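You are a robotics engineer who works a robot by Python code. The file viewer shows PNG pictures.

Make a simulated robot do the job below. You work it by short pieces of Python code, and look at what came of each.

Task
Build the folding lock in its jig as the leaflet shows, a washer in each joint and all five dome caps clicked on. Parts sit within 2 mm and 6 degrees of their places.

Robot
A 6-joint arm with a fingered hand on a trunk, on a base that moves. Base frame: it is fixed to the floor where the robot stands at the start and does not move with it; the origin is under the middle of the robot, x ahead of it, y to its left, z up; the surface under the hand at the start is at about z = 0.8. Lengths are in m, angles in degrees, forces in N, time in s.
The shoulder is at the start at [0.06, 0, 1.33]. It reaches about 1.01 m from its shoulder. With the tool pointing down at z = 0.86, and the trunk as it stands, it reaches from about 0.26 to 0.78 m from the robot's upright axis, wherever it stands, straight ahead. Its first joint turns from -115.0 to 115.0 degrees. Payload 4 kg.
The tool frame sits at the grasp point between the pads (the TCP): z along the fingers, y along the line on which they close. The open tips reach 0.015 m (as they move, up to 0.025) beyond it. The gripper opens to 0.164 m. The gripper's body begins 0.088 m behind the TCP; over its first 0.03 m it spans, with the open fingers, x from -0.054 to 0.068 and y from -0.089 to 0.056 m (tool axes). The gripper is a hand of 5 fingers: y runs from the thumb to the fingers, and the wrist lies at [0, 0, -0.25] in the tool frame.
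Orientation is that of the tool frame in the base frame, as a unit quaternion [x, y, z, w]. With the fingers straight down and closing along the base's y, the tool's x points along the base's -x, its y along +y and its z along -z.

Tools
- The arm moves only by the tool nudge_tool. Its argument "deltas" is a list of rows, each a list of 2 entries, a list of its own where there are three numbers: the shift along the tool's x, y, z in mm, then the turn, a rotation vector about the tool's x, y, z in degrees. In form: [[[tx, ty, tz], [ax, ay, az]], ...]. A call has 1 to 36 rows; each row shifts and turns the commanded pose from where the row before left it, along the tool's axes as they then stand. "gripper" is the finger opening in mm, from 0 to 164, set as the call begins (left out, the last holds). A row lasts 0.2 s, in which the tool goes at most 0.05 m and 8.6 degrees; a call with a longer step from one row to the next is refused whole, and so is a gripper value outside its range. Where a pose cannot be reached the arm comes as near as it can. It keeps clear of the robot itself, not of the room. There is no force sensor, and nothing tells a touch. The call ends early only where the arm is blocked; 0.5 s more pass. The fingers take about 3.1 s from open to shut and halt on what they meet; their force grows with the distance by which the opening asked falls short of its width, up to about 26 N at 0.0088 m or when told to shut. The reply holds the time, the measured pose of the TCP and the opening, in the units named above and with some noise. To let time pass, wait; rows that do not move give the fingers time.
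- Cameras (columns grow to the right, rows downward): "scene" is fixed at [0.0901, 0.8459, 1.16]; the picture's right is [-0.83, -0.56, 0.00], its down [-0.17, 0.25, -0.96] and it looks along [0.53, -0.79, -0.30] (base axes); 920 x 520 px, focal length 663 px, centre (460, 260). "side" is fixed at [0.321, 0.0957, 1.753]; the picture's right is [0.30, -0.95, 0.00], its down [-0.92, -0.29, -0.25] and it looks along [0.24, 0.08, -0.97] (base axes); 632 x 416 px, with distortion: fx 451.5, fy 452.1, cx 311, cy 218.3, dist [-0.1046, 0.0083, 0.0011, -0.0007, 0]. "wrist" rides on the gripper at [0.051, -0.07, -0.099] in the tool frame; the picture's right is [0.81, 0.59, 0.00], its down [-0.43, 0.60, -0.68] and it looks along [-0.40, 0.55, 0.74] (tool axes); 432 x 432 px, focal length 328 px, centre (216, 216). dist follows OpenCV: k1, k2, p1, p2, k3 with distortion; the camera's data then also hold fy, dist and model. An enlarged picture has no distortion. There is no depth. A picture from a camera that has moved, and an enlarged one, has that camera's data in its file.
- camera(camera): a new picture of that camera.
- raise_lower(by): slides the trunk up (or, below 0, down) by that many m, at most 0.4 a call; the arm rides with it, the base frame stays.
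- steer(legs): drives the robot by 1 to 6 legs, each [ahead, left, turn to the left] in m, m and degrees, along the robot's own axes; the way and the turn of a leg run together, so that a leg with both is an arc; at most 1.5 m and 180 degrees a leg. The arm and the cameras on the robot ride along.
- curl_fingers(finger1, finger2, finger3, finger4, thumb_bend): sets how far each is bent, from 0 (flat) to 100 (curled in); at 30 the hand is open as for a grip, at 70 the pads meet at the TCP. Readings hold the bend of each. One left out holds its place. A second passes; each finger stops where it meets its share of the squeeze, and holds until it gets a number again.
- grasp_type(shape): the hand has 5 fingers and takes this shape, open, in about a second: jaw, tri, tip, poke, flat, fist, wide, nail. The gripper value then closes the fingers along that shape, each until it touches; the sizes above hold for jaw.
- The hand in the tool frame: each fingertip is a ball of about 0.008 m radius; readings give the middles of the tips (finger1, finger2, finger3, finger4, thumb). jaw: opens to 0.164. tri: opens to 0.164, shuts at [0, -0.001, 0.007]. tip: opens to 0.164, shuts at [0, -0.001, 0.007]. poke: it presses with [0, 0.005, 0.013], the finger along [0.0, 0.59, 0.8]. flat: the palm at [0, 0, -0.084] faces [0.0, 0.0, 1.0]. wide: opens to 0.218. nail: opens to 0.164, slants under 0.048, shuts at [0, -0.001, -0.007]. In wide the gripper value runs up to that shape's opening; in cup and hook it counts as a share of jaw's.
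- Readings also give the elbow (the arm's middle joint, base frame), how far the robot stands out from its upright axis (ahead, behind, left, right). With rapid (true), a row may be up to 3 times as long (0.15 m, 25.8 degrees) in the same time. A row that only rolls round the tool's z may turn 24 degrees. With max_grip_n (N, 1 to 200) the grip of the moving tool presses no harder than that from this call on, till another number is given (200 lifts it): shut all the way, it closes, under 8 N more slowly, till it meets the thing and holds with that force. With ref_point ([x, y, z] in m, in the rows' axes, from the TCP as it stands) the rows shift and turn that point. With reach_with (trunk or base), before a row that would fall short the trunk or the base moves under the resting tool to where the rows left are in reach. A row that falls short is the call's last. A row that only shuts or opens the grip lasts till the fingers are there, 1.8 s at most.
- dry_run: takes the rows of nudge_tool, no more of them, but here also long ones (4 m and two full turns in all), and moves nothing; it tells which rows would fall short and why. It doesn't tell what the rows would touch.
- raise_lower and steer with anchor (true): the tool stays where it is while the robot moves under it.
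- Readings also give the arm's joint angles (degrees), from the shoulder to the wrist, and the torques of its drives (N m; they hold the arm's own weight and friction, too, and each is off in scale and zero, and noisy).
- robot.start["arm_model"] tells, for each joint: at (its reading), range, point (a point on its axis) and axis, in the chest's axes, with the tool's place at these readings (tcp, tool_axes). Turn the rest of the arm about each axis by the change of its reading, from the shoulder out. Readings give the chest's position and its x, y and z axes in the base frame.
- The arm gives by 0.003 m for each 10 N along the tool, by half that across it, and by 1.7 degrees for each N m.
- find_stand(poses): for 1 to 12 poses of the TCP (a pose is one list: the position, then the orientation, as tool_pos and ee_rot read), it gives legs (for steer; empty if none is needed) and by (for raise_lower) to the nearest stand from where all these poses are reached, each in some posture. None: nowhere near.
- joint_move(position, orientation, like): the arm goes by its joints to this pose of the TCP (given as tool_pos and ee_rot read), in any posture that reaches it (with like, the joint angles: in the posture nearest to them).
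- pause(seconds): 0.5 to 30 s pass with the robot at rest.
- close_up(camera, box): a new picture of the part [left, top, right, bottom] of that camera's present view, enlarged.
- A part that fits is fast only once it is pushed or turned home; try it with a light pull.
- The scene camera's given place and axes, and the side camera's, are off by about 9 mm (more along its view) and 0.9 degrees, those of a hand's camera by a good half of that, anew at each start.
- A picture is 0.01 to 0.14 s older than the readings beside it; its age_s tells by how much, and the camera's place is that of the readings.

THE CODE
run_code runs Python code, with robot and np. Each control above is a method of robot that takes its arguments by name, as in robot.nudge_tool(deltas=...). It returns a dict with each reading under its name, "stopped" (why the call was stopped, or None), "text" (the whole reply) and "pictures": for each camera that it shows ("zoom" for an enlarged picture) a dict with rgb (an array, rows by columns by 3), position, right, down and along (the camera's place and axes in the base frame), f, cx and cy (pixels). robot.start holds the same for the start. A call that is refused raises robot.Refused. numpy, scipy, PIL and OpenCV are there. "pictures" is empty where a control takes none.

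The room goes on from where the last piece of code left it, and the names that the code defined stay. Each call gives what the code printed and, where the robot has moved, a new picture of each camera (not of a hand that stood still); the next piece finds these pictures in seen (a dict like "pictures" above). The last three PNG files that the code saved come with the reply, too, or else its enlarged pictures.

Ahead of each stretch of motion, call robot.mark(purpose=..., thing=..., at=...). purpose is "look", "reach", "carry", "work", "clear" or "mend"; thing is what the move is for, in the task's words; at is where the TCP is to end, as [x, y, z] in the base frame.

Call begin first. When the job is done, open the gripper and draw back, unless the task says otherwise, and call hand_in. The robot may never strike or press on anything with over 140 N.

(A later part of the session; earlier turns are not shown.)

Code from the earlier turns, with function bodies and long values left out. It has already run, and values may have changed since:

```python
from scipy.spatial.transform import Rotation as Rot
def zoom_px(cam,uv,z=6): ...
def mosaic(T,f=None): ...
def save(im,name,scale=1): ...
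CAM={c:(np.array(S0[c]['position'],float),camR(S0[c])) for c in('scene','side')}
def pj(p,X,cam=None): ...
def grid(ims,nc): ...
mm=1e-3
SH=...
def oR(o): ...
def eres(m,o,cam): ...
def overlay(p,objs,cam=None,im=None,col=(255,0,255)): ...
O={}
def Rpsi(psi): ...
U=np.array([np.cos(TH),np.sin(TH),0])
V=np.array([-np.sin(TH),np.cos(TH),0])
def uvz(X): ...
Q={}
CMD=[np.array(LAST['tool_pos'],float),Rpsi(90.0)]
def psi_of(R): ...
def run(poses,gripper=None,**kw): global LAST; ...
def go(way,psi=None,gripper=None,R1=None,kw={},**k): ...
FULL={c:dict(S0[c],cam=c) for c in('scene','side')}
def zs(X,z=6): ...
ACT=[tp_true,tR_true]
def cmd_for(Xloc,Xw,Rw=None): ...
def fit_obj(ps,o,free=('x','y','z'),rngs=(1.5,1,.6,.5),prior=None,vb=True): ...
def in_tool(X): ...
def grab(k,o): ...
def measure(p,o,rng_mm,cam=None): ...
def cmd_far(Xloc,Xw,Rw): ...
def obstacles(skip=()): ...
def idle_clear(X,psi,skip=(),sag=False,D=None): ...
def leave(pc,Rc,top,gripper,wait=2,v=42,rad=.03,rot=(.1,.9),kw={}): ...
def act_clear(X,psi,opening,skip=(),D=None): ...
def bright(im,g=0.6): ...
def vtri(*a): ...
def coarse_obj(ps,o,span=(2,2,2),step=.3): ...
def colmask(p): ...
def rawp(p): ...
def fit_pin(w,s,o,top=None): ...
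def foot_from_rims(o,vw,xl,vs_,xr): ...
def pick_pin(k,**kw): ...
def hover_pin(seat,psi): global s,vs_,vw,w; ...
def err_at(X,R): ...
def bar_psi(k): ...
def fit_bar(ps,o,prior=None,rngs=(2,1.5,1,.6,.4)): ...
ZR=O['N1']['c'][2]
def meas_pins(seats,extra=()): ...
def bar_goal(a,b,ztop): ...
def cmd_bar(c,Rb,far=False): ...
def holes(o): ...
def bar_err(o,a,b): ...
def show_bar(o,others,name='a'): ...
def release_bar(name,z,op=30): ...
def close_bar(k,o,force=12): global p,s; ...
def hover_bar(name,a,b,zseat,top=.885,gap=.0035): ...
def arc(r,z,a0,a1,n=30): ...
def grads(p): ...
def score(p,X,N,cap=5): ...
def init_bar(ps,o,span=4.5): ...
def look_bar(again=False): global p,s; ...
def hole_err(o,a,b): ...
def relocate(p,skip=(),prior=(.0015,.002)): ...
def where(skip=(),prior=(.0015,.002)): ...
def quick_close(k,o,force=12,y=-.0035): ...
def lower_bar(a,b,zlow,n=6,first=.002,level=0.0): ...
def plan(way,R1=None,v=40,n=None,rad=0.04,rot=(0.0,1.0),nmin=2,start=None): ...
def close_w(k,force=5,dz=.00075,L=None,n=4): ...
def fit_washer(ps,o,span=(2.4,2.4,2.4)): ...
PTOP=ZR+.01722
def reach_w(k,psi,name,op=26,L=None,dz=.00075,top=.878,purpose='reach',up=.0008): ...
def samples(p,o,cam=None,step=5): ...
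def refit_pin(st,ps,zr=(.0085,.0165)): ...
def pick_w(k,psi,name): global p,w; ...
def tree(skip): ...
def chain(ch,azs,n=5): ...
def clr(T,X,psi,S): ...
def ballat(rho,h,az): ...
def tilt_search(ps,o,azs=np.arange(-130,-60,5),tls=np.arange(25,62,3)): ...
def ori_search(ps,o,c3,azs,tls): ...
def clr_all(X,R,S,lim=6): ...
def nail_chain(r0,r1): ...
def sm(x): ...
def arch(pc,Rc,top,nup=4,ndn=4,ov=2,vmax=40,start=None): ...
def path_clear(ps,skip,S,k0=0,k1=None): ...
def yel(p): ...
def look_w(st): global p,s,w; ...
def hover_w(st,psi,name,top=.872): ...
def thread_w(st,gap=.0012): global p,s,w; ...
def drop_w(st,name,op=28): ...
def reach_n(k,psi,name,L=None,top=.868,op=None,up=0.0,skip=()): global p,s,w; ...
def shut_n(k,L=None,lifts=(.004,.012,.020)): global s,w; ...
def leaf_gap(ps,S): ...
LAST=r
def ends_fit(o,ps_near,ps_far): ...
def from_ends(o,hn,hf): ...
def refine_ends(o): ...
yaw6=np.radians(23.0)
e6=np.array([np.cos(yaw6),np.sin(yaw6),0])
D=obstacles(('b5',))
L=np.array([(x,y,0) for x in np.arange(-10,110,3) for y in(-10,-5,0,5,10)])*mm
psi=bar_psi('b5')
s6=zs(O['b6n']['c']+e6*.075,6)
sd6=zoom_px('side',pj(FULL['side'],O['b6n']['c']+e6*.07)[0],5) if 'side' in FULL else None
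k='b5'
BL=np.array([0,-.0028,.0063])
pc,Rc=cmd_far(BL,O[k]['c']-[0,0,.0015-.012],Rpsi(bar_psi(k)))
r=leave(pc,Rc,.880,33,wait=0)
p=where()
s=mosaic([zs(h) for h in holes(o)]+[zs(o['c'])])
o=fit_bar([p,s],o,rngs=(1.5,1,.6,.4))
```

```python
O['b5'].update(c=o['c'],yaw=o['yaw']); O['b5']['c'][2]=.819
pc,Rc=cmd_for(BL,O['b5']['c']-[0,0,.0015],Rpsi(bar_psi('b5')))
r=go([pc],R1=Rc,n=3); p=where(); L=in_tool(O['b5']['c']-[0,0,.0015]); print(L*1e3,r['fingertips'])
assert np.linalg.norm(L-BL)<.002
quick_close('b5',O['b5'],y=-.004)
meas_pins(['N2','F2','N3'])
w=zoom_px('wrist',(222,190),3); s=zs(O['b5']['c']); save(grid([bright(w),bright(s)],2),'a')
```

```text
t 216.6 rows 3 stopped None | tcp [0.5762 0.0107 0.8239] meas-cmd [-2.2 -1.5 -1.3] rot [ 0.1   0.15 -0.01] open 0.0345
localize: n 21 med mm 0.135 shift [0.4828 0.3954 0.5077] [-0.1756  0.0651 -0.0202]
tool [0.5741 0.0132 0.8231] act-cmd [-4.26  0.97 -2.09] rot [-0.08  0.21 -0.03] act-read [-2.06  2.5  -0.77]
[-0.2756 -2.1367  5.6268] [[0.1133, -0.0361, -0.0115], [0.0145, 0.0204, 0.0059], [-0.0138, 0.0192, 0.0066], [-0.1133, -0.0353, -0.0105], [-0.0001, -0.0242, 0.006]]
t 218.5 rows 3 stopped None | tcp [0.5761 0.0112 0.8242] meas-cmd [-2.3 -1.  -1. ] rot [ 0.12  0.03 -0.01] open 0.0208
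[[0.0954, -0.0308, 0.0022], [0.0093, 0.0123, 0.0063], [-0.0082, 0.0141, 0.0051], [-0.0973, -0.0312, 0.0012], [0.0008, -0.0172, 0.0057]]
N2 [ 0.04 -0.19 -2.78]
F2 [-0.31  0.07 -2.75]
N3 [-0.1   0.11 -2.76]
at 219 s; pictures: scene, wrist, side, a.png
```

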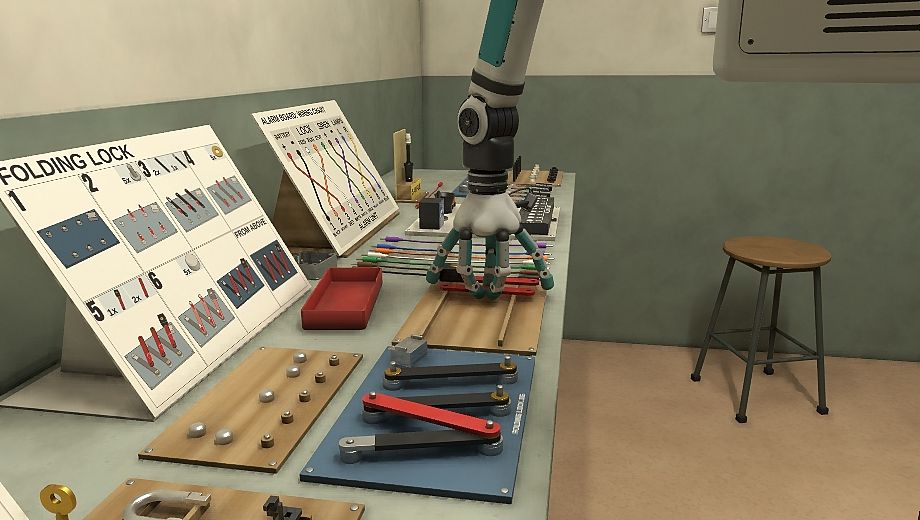

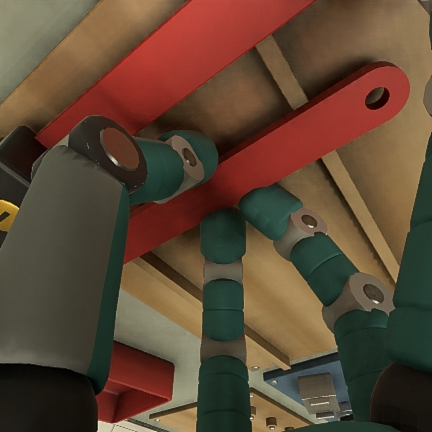

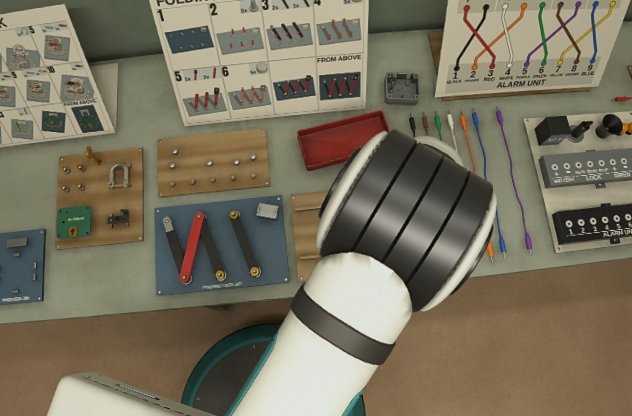

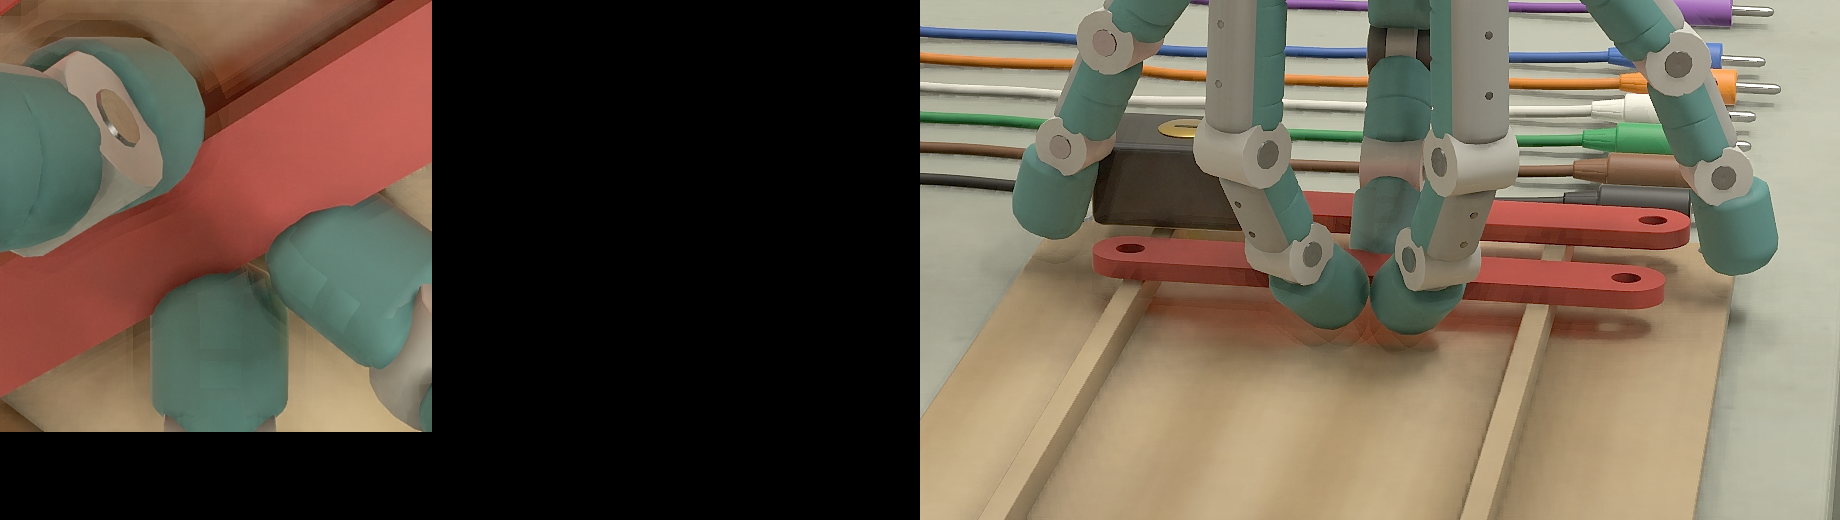

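```python
o=look_bar(); grab('b5',o)
o=hover_bar('red bar',O['p2']['c'],O['p5']['c'],ZR+.0115,top=.882); o=refine_ends(o); bar_err(o,O['p2']['c'],O['p5']['c']); grab('b5',o); show_bar(o,[O['p2'],O['p5']])
```

```text
localize: n 19 med mm 0.224 shift [-0.0309  0.7109  1.4636] [-0.2793  0.0194  0.0208]
tool [0.5736 0.0136 0.8238] act-cmd [-4.75  1.33 -1.41] rot [-0.16  0.05  0.01] act-read [-2.45  2.36 -0.38]
fit bar ('x', 'y', 'z', 'yaw', 'rx', 'ry') moved [ 0.04 -0.23  0.25 -0.    0.3   0.17] sd [0.05 0.05 0.03 0.05 0.23 0.1 ] [(149, 0.059), (162, 0.057)]
 in tool [-0.74 -3.1   4.39] yaw 22.87 pitch 0.37 roll 0.21
t 222.8 rows 17 stopped None | tcp [0.4487 0.3189 0.8499] meas-cmd [-1.   1.3 -0.8] rot [-0.1   0.11 -0.15] open 0.0212
[[0.0888, -0.0289, 0.0054], [0.0107, 0.0133, 0.0062], [-0.0103, 0.0133, 0.0063], [-0.0892, -0.0295, 0.005], [-0.0001, -0.0179, 0.006]]
localize: n 20 med mm 0.13 shift [ 0.1979  0.0501 -0.0261] [-0.0303  0.0505 -0.0412]
tool [0.4468 0.3201 0.8481] act-cmd [-2.93  2.54 -2.64] rot [-0.13  0.16 -0.19] act-read [-1.93  1.25 -1.82]
fit bar ('x', 'y', 'z', 'yaw', 'rx', 'ry') moved [-0.18 -0.12  0.01  0.11  0.27 -0.21] sd [0.05 0.04 0.03 0.04 0.24 0.05] [(131, 0.048), (157, 0.06)]
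 in tool [-0.81 -4.19  3.77] yaw 7.2 pitch 1.48 roll 0.1
   near hole - pin (u,v) mm [ 1.1 -1.2] top above seat ring 23.8
   far hole - pin (u,v) mm [ 1.56 -0.57] top above seat ring 27.15
   near hole - pin (u,v) mm [ 1.1 -1.2] top above seat ring 23.81
   far hole - pin (u,v) mm [ 1.56 -0.55] top above seat ring 27.15
at 223 s; pictures: scene, wrist, side, a.png
```

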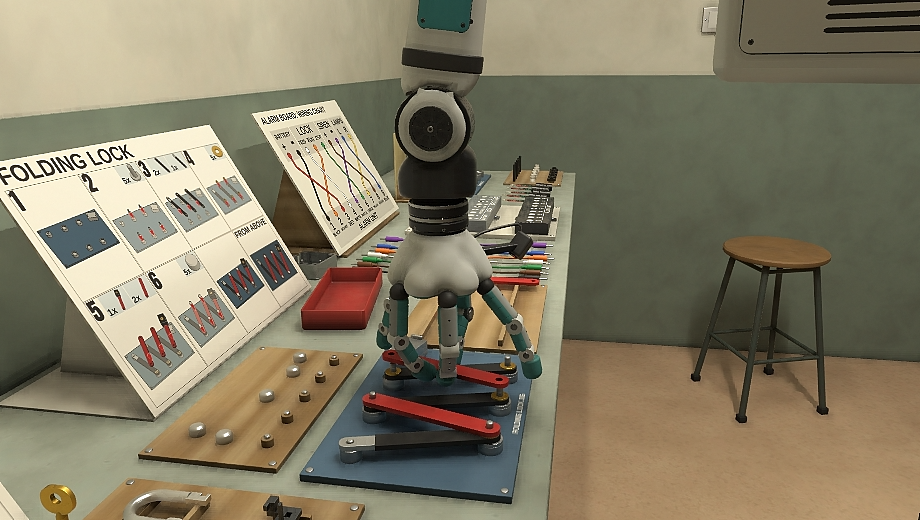

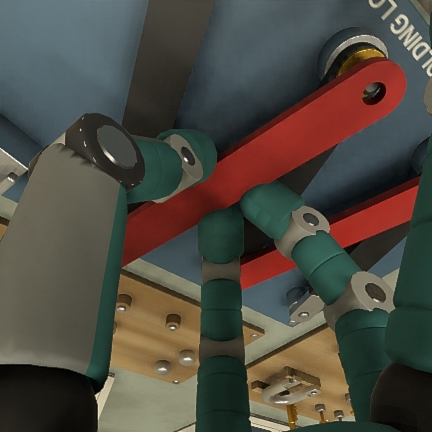

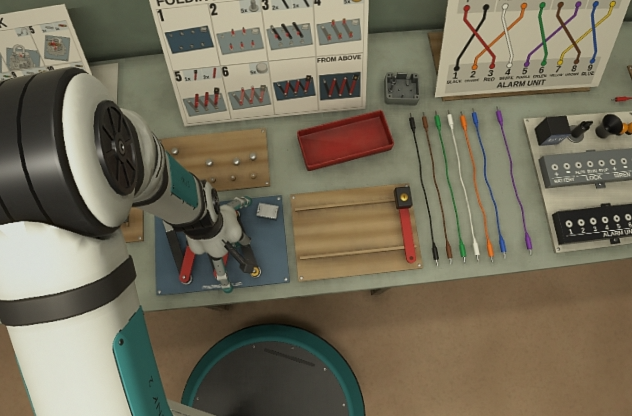

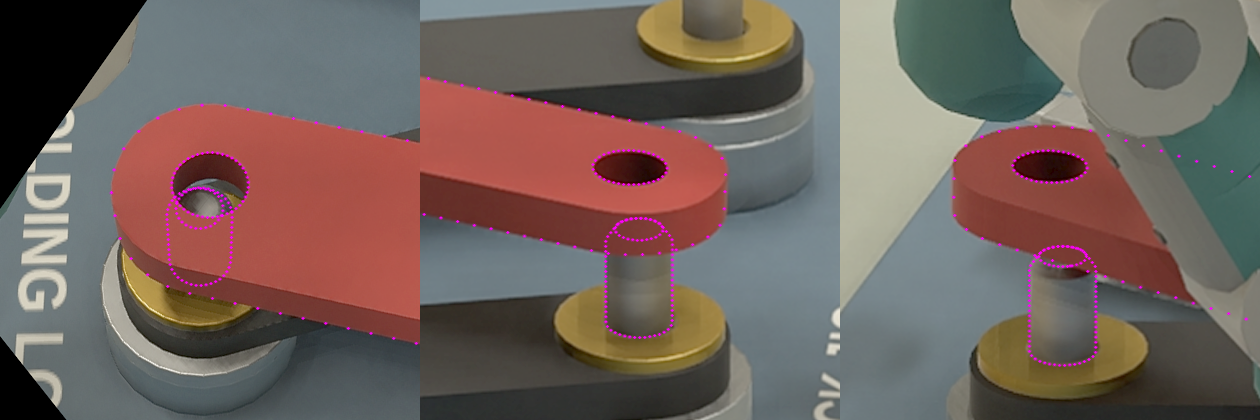

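```python
A_,B_=O['p2']['c'],O['p5']['c']
r=lower_bar(A_,B_,PTOP+.005+.0016,n=2,first=.0003,level=.8)
o=look_bar(); o=refine_ends(o); bar_err(o,A_,B_); grab('b5',o); show_bar(o,[O['p2'],O['p5']],'b')
if hole_err(o,A_,B_)<.0011:
    tq0=np.array(LAST['joint torques'])
    r=lower_bar(A_,B_,ZR+.0115+.003,n=5,first=.001); print(r['fingertips'],np.array(r['joint torques'])-tq0)
    o=look_bar(); bar_err(o,A_,B_); grab('b5',o); show_bar(o,[O['p2'],O['p5']])
```

```text
t 223.7 rows 2 stopped None | tcp [0.4468 0.3171 0.8504] meas-cmd [-1.4 -0.8  1. ] rot [ 0.09  0.09 -0.39] open 0.0216
localize: n 20 med mm 0.141 shift [ 0.4642 -0.0336 -0.2631] [0.054  0.0796 0.0143]
tool [0.4449 0.3203 0.8465] act-cmd [-3.35  2.37 -2.93] rot [ 0.14  0.17 -0.38] act-read [-1.91  3.19 -3.92]
fit bar ('x', 'y', 'z', 'yaw', 'rx', 'ry') moved [ 0.04  0.16  0.3   0.2  -0.51 -0.3 ] sd [0.05 0.04 0.03 0.04 0.24 0.05] [(132, 0.046), (152, 0.054)]
 in tool [-0.86 -4.31  3.48] yaw 6.64 pitch 0.41 roll -0.18
   near hole - pin (u,v) mm [-0.52  0.21] top above seat ring 23.68
   far hole - pin (u,v) mm [-0.33 -0.21] top above seat ring 24.59
t 225.0 rows 5 stopped None | tcp [0.4484 0.3183 0.842 ] meas-cmd [-0.2  0.2  1.8] rot [ 0.08  0.2  -0.55] open 0.0216
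[[0.0888, -0.0289, 0.0054], [0.0107, 0.0133, 0.0062], [-0.0103, 0.0133, 0.0063], [-0.0892, -0.0295, 0.005], [-0.0001, -0.0179, 0.006]] [ 0.29  0.44  0.97 -0.27  0.14 -0.14 -0.07]
localize: n 20 med mm 0.162 shift [ 1.0492 -0.8158  0.3688] [-0.0152  0.1155  0.2439]
tool [0.446  0.3198 0.8399] act-cmd [-2.63  1.71 -0.28] rot [ 0.07  0.32 -0.3 ] act-read [-2.41  1.48 -2.05]
fit bar ('x', 'y', 'z', 'yaw', 'rx', 'ry') moved [ 0.13  0.01  0.21  0.17  0.09 -0.07] sd [0.05 0.05 0.03 0.05 0.26 0.05] [(131, 0.107), (158, 0.062)]
 in tool [-0.66 -3.54  4.58] yaw 6.87 pitch 0.62 roll -0.16
   near hole - pin (u,v) mm [ 0.23 -0.16] top above seat ring 15.8
   far hole - pin (u,v) mm [ 0.52 -0.25] top above seat ring 17.21
at 225 s; pictures: scene, wrist, side, b.png, a.png
```

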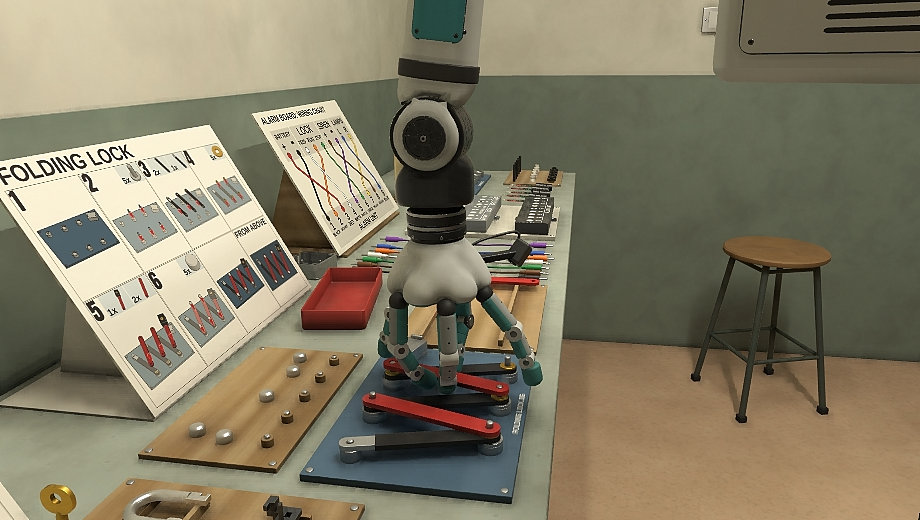

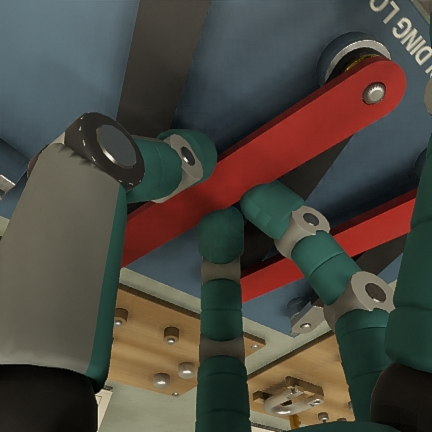

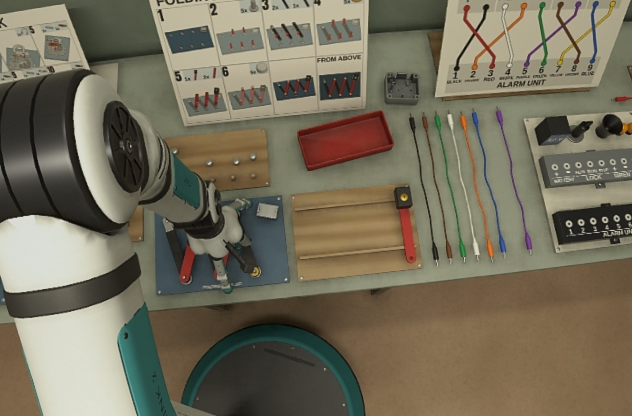

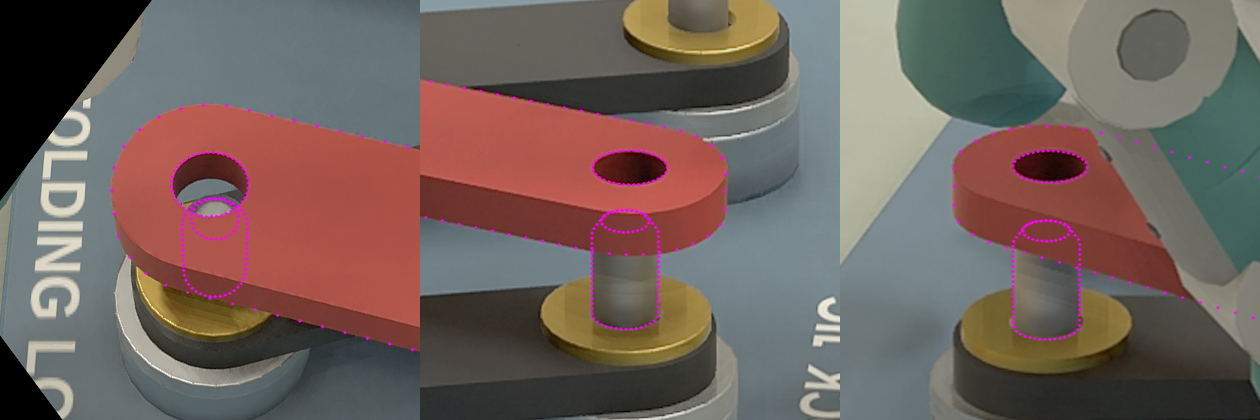

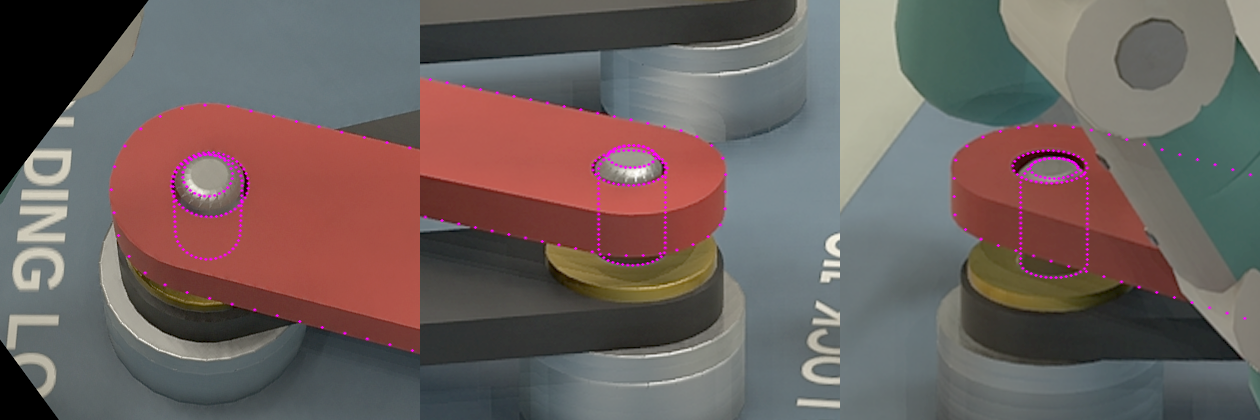

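```python
r=go([CMD[0]-[0,0,.002]],n=1)
p,s=release_bar('red bar',ZR+.0115,op=27); print(LAST['fingertips']); show_bar(O['b5'],[O['p2'],O['p5']])
s6=mosaic([zs(O['b6n']['c']+e6*t+[0,0,.005],6) for t in(0.02,.12)]); save(bright(s6),'b',1.5)
sd6=zoom_px('side',pj(FULL['side'],O['b6n']['c']+e6*.07)[0],6); save(bright(sd6),'c',1.5)
```

```text
t 225.7 rows 1 stopped None | tcp [0.4473 0.319  0.8392] meas-cmd [-1.3  0.9  1. ] rot [ 0.09  0.09 -0.55] open 0.021
t 227.0 rows 1 stopped None | tcp [0.4474 0.319  0.8396] meas-cmd [-1.2  0.9  1.4] rot [ 0.09  0.09 -0.55] open 0.0284
localize: n 19 med mm 0.112 shift [ 0.1821 -0.2075 -0.247 ] [0.0526 0.0944 0.0177]
tool [0.4456 0.3211 0.8377] act-cmd [-3.    3.06 -0.56] rot [ 0.14  0.18 -0.53] act-read [-1.78  2.14 -1.93]
fit bar ('x', 'y', 'z', 'yaw', 'rx', 'ry') moved [-0.27  0.53  0.17  0.06 -0.15 -0.01] sd [0.04 0.04 0.03 0.05 0.25 0.05] [(149, 0.083), (150, 0.063)]
 in tool [-0.74 -4.37  7.13] yaw 6.93 pitch -0.01 roll -0.15
  ends above ring [np.float64(11.68), np.float64(11.66)]
[[0.0974, -0.0321, -0.0004], [0.0121, 0.0171, 0.0057], [-0.0122, 0.0156, 0.0055], [-0.0999, -0.0323, -0.0005], [0.0, -0.0215, 0.0061]]
at 227 s; pictures: scene, wrist, side, a.png, b.png, c.png
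```

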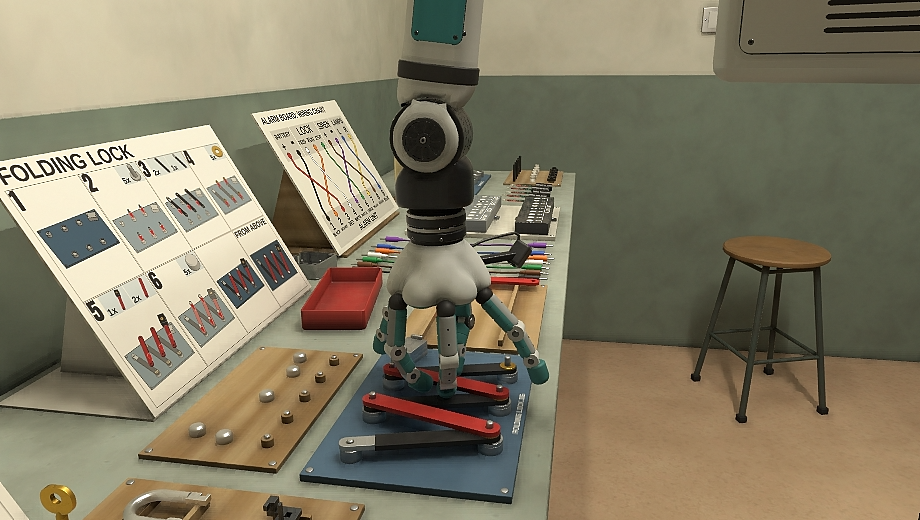

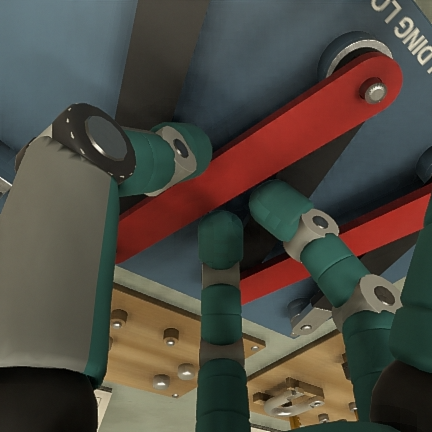

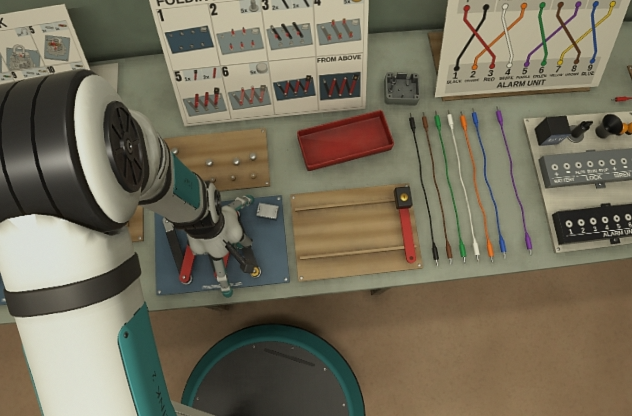

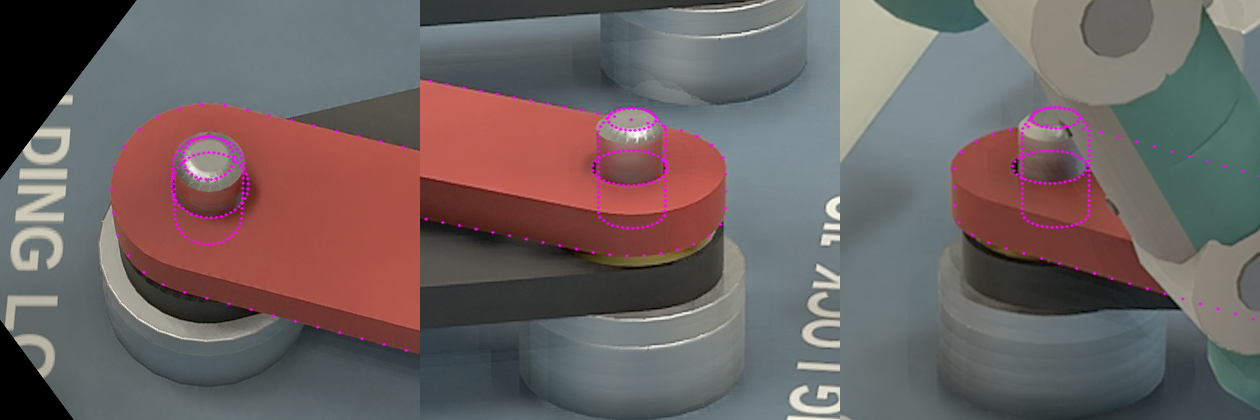

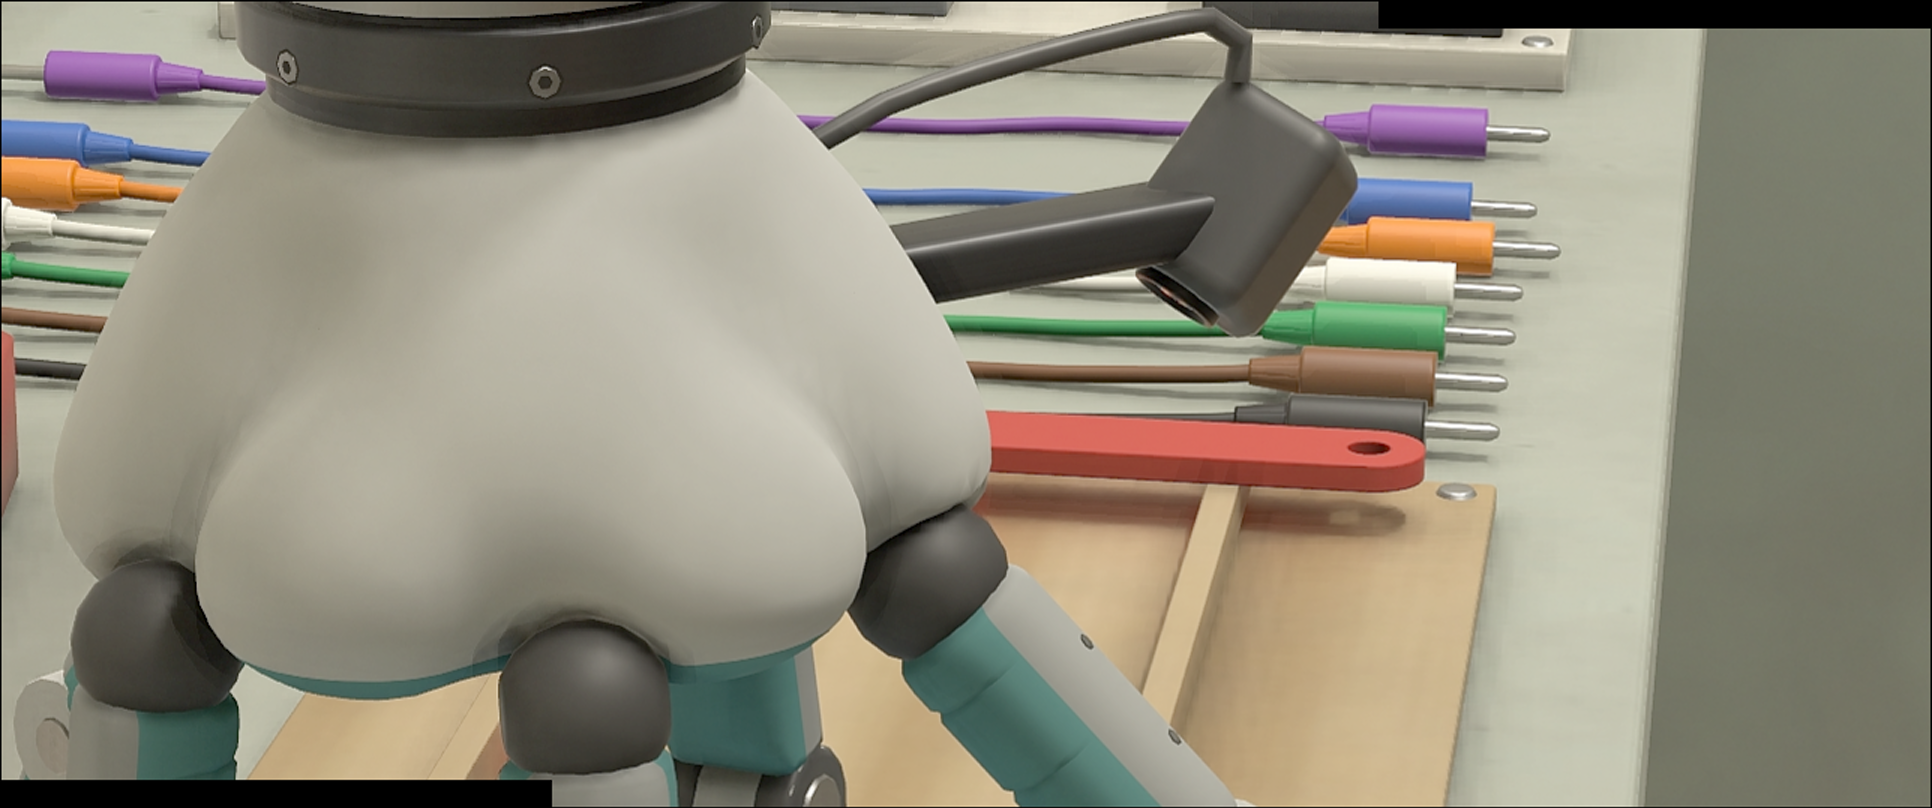

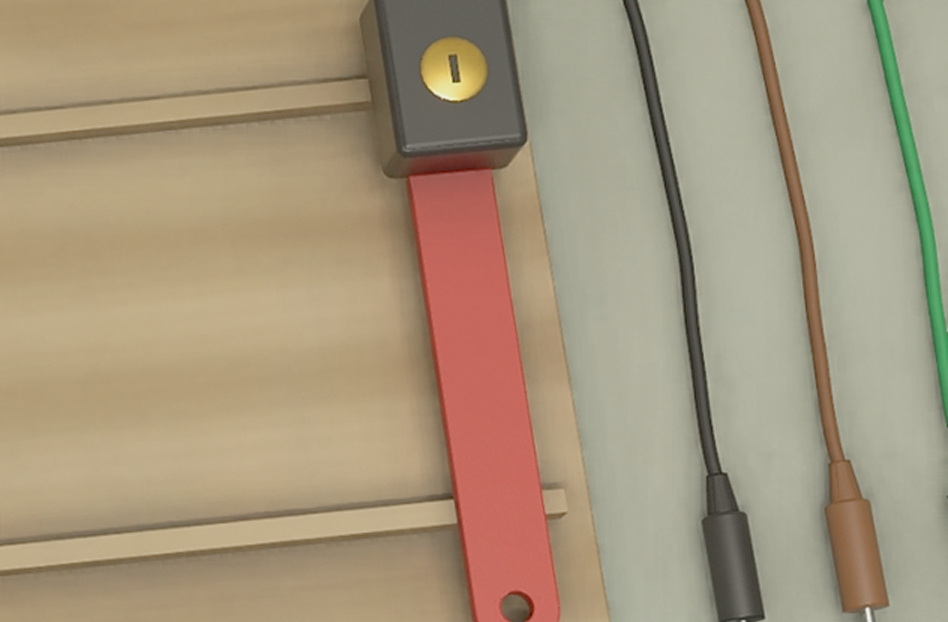

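```python
for k in('bar','barend','bar1','cap','shank','washerh'): print(k,[(a,b.shape,np.round(b.min(0)*1e3,1).tolist(),np.round(b.max(0)*1e3,1).tolist()) for a,b in SH[k]])
print({k:np.round(uvz(v),4) for k,v in Q.items()})
```

```text
bar [('hull', (96, 3), [-75.0, -10.0, -5.0], [75.0, 10.0, 0.0]), ('loop', (72, 3), [61.1, -3.9, 0.0], [68.9, 3.9, 0.0]), ('loop', (72, 3), [-68.9, -3.9, 0.0], [-61.1, 3.9, 0.0])]
barend [('loop', (72, 3), [-4.0, -4.0, 0.0], [4.0, 4.0, 0.0]), ('hull', (96, 3), [-10.0, -10.0, -5.0], [40.0, 10.0, 0.0])]
bar1 [('loop', (72, 3), [61.1, -3.9, 0.0], [68.9, 3.9, 0.0]), ('loop', (72, 3), [-68.9, -3.9, 0.0], [-61.1, 3.9, 0.0]), ('hull', (100, 3), [-75.0, -10.0, -5.0], [42.0, 10.0, 0.0])]
cap [('hull', (432, 3), [-8.0, -8.0, 0.0], [8.0, 8.0, 9.5])]
shank [('loop', (72, 3), [-2.5, -2.5, 20.0], [2.5, 2.5, 20.0]), ('hull', (216, 3), [-3.5, -3.5, 9.0], [3.5, 3.5, 20.0])]
washerh [('hull', (288, 3), [-9.0, -9.0, 0.0], [9.0, 9.0, 1.5]), ('loop', (72, 3), [-4.0, -4.0, 1.5], [4.0, 4.0, 1.5])]
{'tray_fl': array([ 0.7704, -0.0527,  0.8292]), 'tray_nl': array([ 0.6843, -0.0665,  0.8293]), 'tray_fr': array([ 0.8029, -0.2456,  0.8295]), 'tray_nr': array([ 0.7225, -0.2601,  0.8308]), 'cr_fl': array([0.615 , 0.0439, 0.8261]), 'cr_nl': array([0.5889, 0.0514, 0.8263]), 'cr_nr': array([0.5773, 0.011 , 0.8256]), 'cr_fr': array([0.6038, 0.004 , 0.8258]), 'key': array([0.7595, 0.4028, 0.8591]), 'shackle': array([0.6943, 0.335 , 0.8197]), 'shackle2': array([0.7427, 0.3527, 0.8174]), 'bolt': array([0.6291, 0.3362, 0.8277])}
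at 227 s; pictures: none, as the robot has not moved
```

```python
def lock_shape(x0=41,x1=85,hw=16,z0=-5,z1=19,rr=2.0,kx=63,kr=8):
    an=np.radians(np.arange(0,360,5)); semi=np.radians(np.linspace(90,270,24))
    bar=np.vstack([np.c_[-65+10*np.cos(semi),10*np.sin(semi),np.full(24,z)] for z in(0,-5)]+[[[x0+3,y,z]] for y in(-10,10) for z in(0,-5)])
    sp=np.array([(np.cos(a)*np.cos(b),np.sin(a)*np.cos(b),np.sin(b)) for a in np.radians(np.arange(0,360,15)) for b in np.radians(np.arange(-90,91,15))])*rr
    body=np.vstack([sp+[x,y,z] for x in(x0+rr,x1-rr) for y in(-hw+rr,hw-rr) for z in(z0+rr,z1-rr)])
    return [('loop',np.c_[-65+3.95*np.cos(an),3.95*np.sin(an),0*an]*mm),('hull',bar*mm),('hull',body*mm),('loop',np.c_[kx+kr*np.cos(an),kr*np.sin(an),0*an+z1]*mm)]
SH['lock']=lock_shape()
b6=dict(t='lock',c=O['b6n']['c']+e6*.065,yaw=yaw6,rx=0,ry=0)
LK_L=np.array([0,-.0043,.0063])
def lock_pt(o): return o['c']+oR(o)@np.array([.060,0,.012])
pc,Rc=cmd_far(LK_L,lock_pt(b6)+[0,0,.021],Rpsi(113))
X=lock_pt(b6)+[0,0,.0063]; D=obstacles(); D.pop('lockbody'); print(idle_clear(X,113,sag=True,D=D),act_clear(X,113,50,D=D))
CR=O['N3']['c']+(.125*U-.036*V)/np.hypot(.125,.036)*.130; CR[2]=ZR+.0065
X=CR-(CR-O['N3']['c'])*[1,1,0]*5/130+[0,0,.017+.0063]; print(idle_clear(X,96.8,sag=True,D=D),act_clear(X,96.8,35,D=D),act_clear(X,96.8,46,D=D))
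robot.mark(purpose='reach',thing='lock bar',at=(pc-[0,0,.021]).round(4).tolist())
a=CMD[0].copy(); a[2]=.885; b=pc.copy(); b[2]=.885
ps=plan([a,b,pc],Rc,v=42,rad=.03,rot=(.1,.9))
r=run(ps,50); print(r['fingertips'])
p=where(); s=mosaic([zs(h) for h in holes(b6)]+[zs(b6['c'])])
save(bright(overlay(s,[b6])),'a',1.3); save(bright(overlay(p,[b6])),'b',.8)
```

```text
(11, 'leads') (12, 'leads')
(28, 'b4') (3, 'cradle') (4, 'cradle')
t 230.8 rows 17 stopped None | tcp [ 0.6478 -0.0075  0.8617] meas-cmd [-3.7 -1.1  1.9] rot [ 0.24  0.04 -0.56] open 0.0505
[[0.1135, -0.0362, -0.0105], [0.0193, 0.0268, 0.0058], [-0.019, 0.0258, 0.0069], [-0.1112, -0.0362, -0.0085], [-0.0001, -0.0341, 0.0058]]
localize: n 24 med mm 0.131 shift [ 0.5912 -0.7131  0.3892] [-0.0366  0.0401  0.0442]
tool [ 0.6463 -0.0063  0.8594] act-cmd [-5.14  0.18 -0.44] rot [ 0.2   0.08 -0.52] act-read [-1.46  1.23 -2.34]
at 231 s; pictures: scene, wrist, side, a.png, b.png
```

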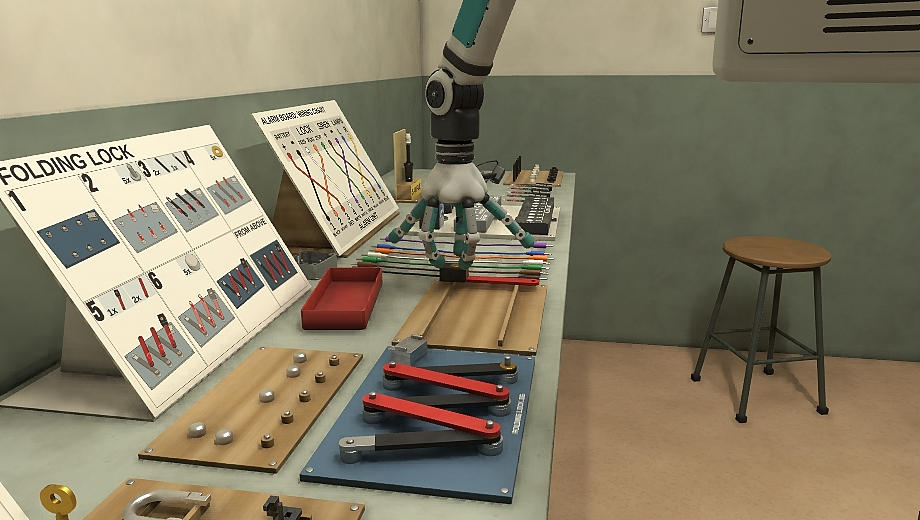

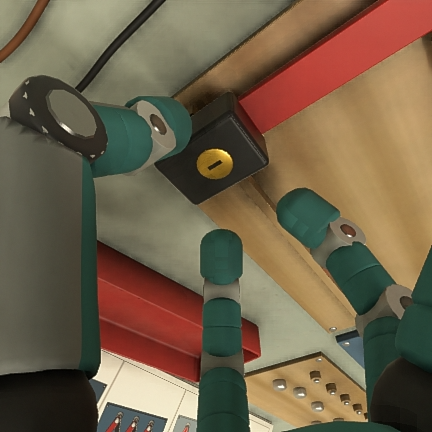

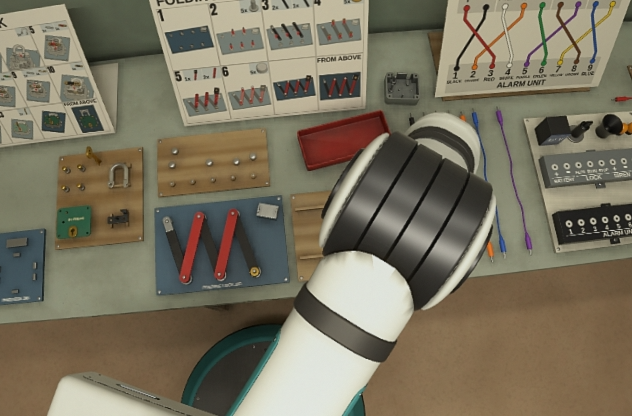

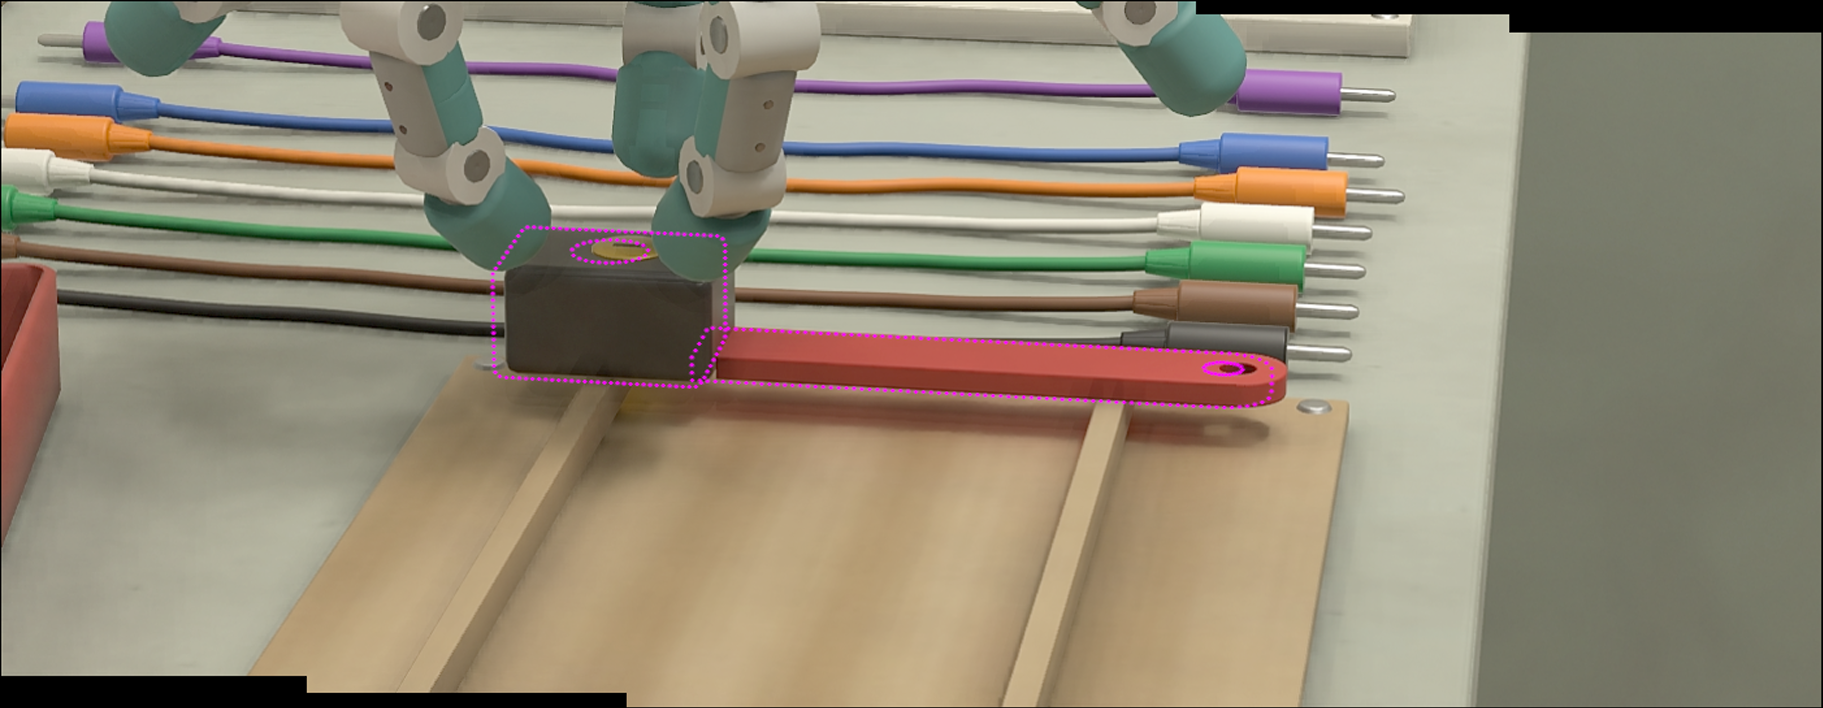

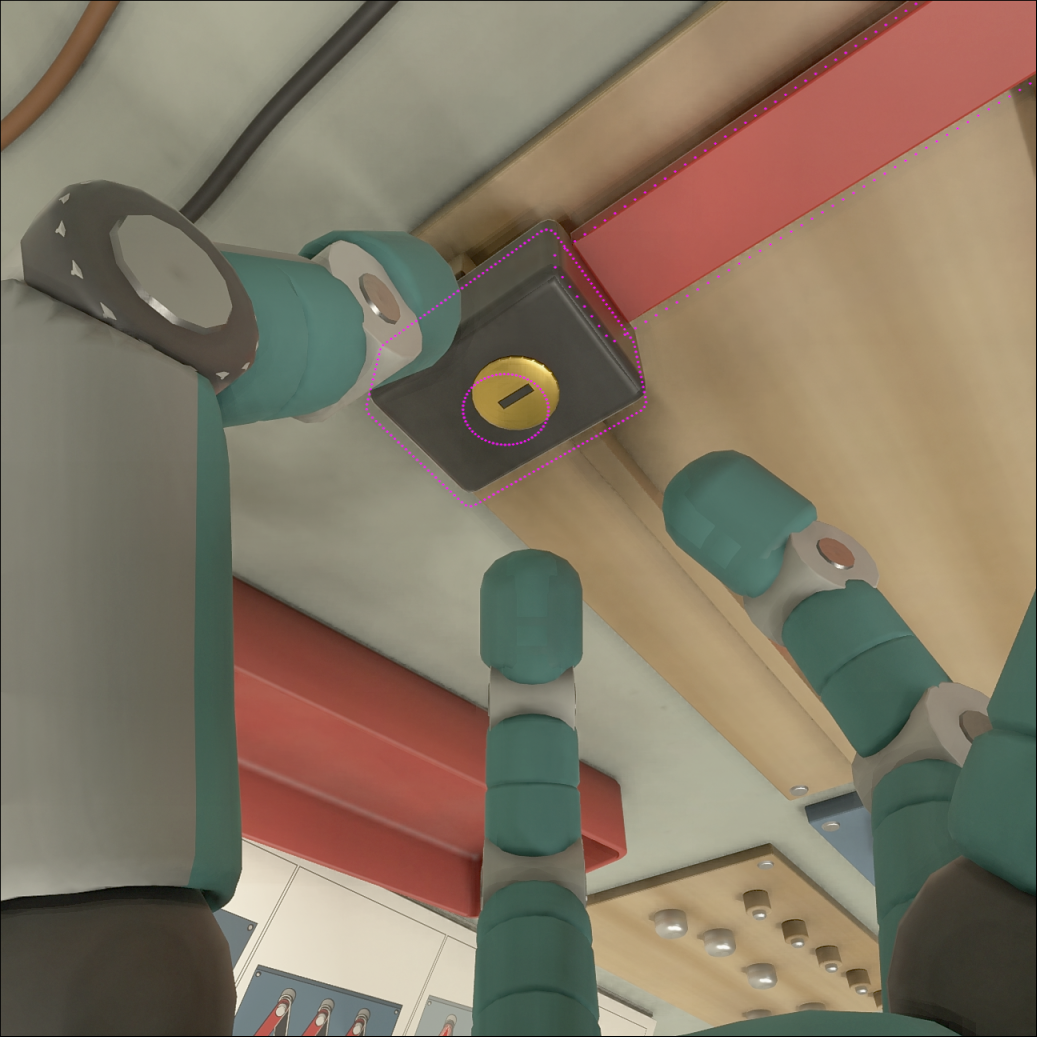

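```python
pc_,sc_=colmask(p),colmask(s)
o=coarse_obj([pc_,sc_],b6,span=(4,4,0),step=.4)
o=fit_obj([pc_,sc_],o,free=('x','y','yaw'),rngs=(1.5,1,.6,.4))
par=dict(x0=41,x1=85,hw=16,z0=-5,z1=19,kx=63,kr=8)
def tot(o):
    return sum(score(q,samples(q,o)[0]@oR(o).T+o['c'],samples(q,o)[2]) for q in(pc_,sc_))
from scipy.optimize import least_squares
for it,rg in enumerate((1.5,1,.6,.4)):
    SH['lock']=lock_shape(**par); M=[measure(q,o,rg) for q in(pc_,sc_)]; par0=dict(par)
    def res(x):
        pr=dict(zip(par0,x[:7])); oo=dict(o,c=o['c']+np.r_[x[7:9],0]*mm,yaw=o['yaw']+x[9]/57.3); out=[]
        for m in M:
            L=m['L']*1e3; L2=L.copy()
            key=(np.abs(L[:,2]-par0['z1'])<1e-6)&(np.abs(np.hypot(L[:,0]-par0['kx'],L[:,1])-par0['kr'])<.05)
            body=(~key)&(L[:,0]>=par0['x0']-.01)&((np.abs(L[:,1])>10.2)|(L[:,2]>.5))
            L2[body,0]=pr['x0']+(L[body,0]-par0['x0'])*(pr['x1']-pr['x0'])/(par0['x1']-par0['x0']); L2[body,1]*=pr['hw']/par0['hw']; L2[body,2]=pr['z0']+(L[body,2]-par0['z0'])*(pr['z1']-pr['z0'])/(par0['z1']-par0['z0'])
            L2[key,0]=pr['kx']+(L[key,0]-par0['kx'])*pr['kr']/par0['kr']; L2[key,1]*=pr['kr']/par0['kr']; L2[key,2]=pr['z1']
            out.append(eres(dict(m,L=L2*mm),oo,CAM[m['p']['cam']])/m['ppm'])
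        return np.concatenate(out)
    x=least_squares(res,np.r_[list(par.values()),0,0,0],loss='cauchy',f_scale=.15).x
    par=dict(zip(par0,x[:7])); o=dict(o,c=o['c']+np.r_[x[7:9],0]*mm,yaw=o['yaw']+x[9]/57.3); print({k:round(v,2) for k,v in par.items()},x[7:].round(2),np.median(np.abs(res(x))))
SH['lock']=lock_shape(**par); print(uvz(holes(o)[0]),np.degrees(o['yaw']))
save(bright(overlay(s,[o]))[140:360,340:1040],'a',2); save(bright(overlay(p,[o]))[0:700,400:],'b',1)
```

```text
fit lock ('x', 'y', 'yaw') moved [ 0.19  0.45 -0.7 ] sd [0.06 0.05 0.07] [(198, 0.079), (247, 0.111)]
{'x0': np.float64(42.09), 'x1': np.float64(85.4), 'hw': np.float64(15.75), 'z0': np.float64(-4.59), 'z1': np.float64(18.54), 'kx': np.float64(62.4), 'kr': np.float64(7.76)} [-0.1  -0.05  0.1 ] 0.1075581122341725
{'x0': np.float64(42.24), 'x1': np.float64(85.56), 'hw': np.float64(15.79), 'z0': np.float64(-4.6), 'z1': np.float64(18.52), 'kx': np.float64(62.51), 'kr': np.float64(7.71)} [-0.13 -0.04 -0.01] 0.07965874267876892
{'x0': np.float64(42.36), 'x1': np.float64(85.69), 'hw': np.float64(15.79), 'z0': np.float64(-4.59), 'z1': np.float64(18.5), 'kx': np.float64(62.66), 'kr': np.float64(7.64)} [-0.11 -0.05 -0.  ] 0.06797467687905022
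{'x0': np.float64(42.46), 'x1': np.float64(85.81), 'hw': np.float64(15.8), 'z0': np.float64(-4.58), 'z1': np.float64(18.47), 'kx': np.float64(62.84), 'kr': np.float64(7.54)} [-0.1  -0.05 -0.01] 0.06106610813188089
[ 0.4662 -0.2614  0.819 ] 22.38389531378561
at 231 s; pictures: a.png, b.png
```

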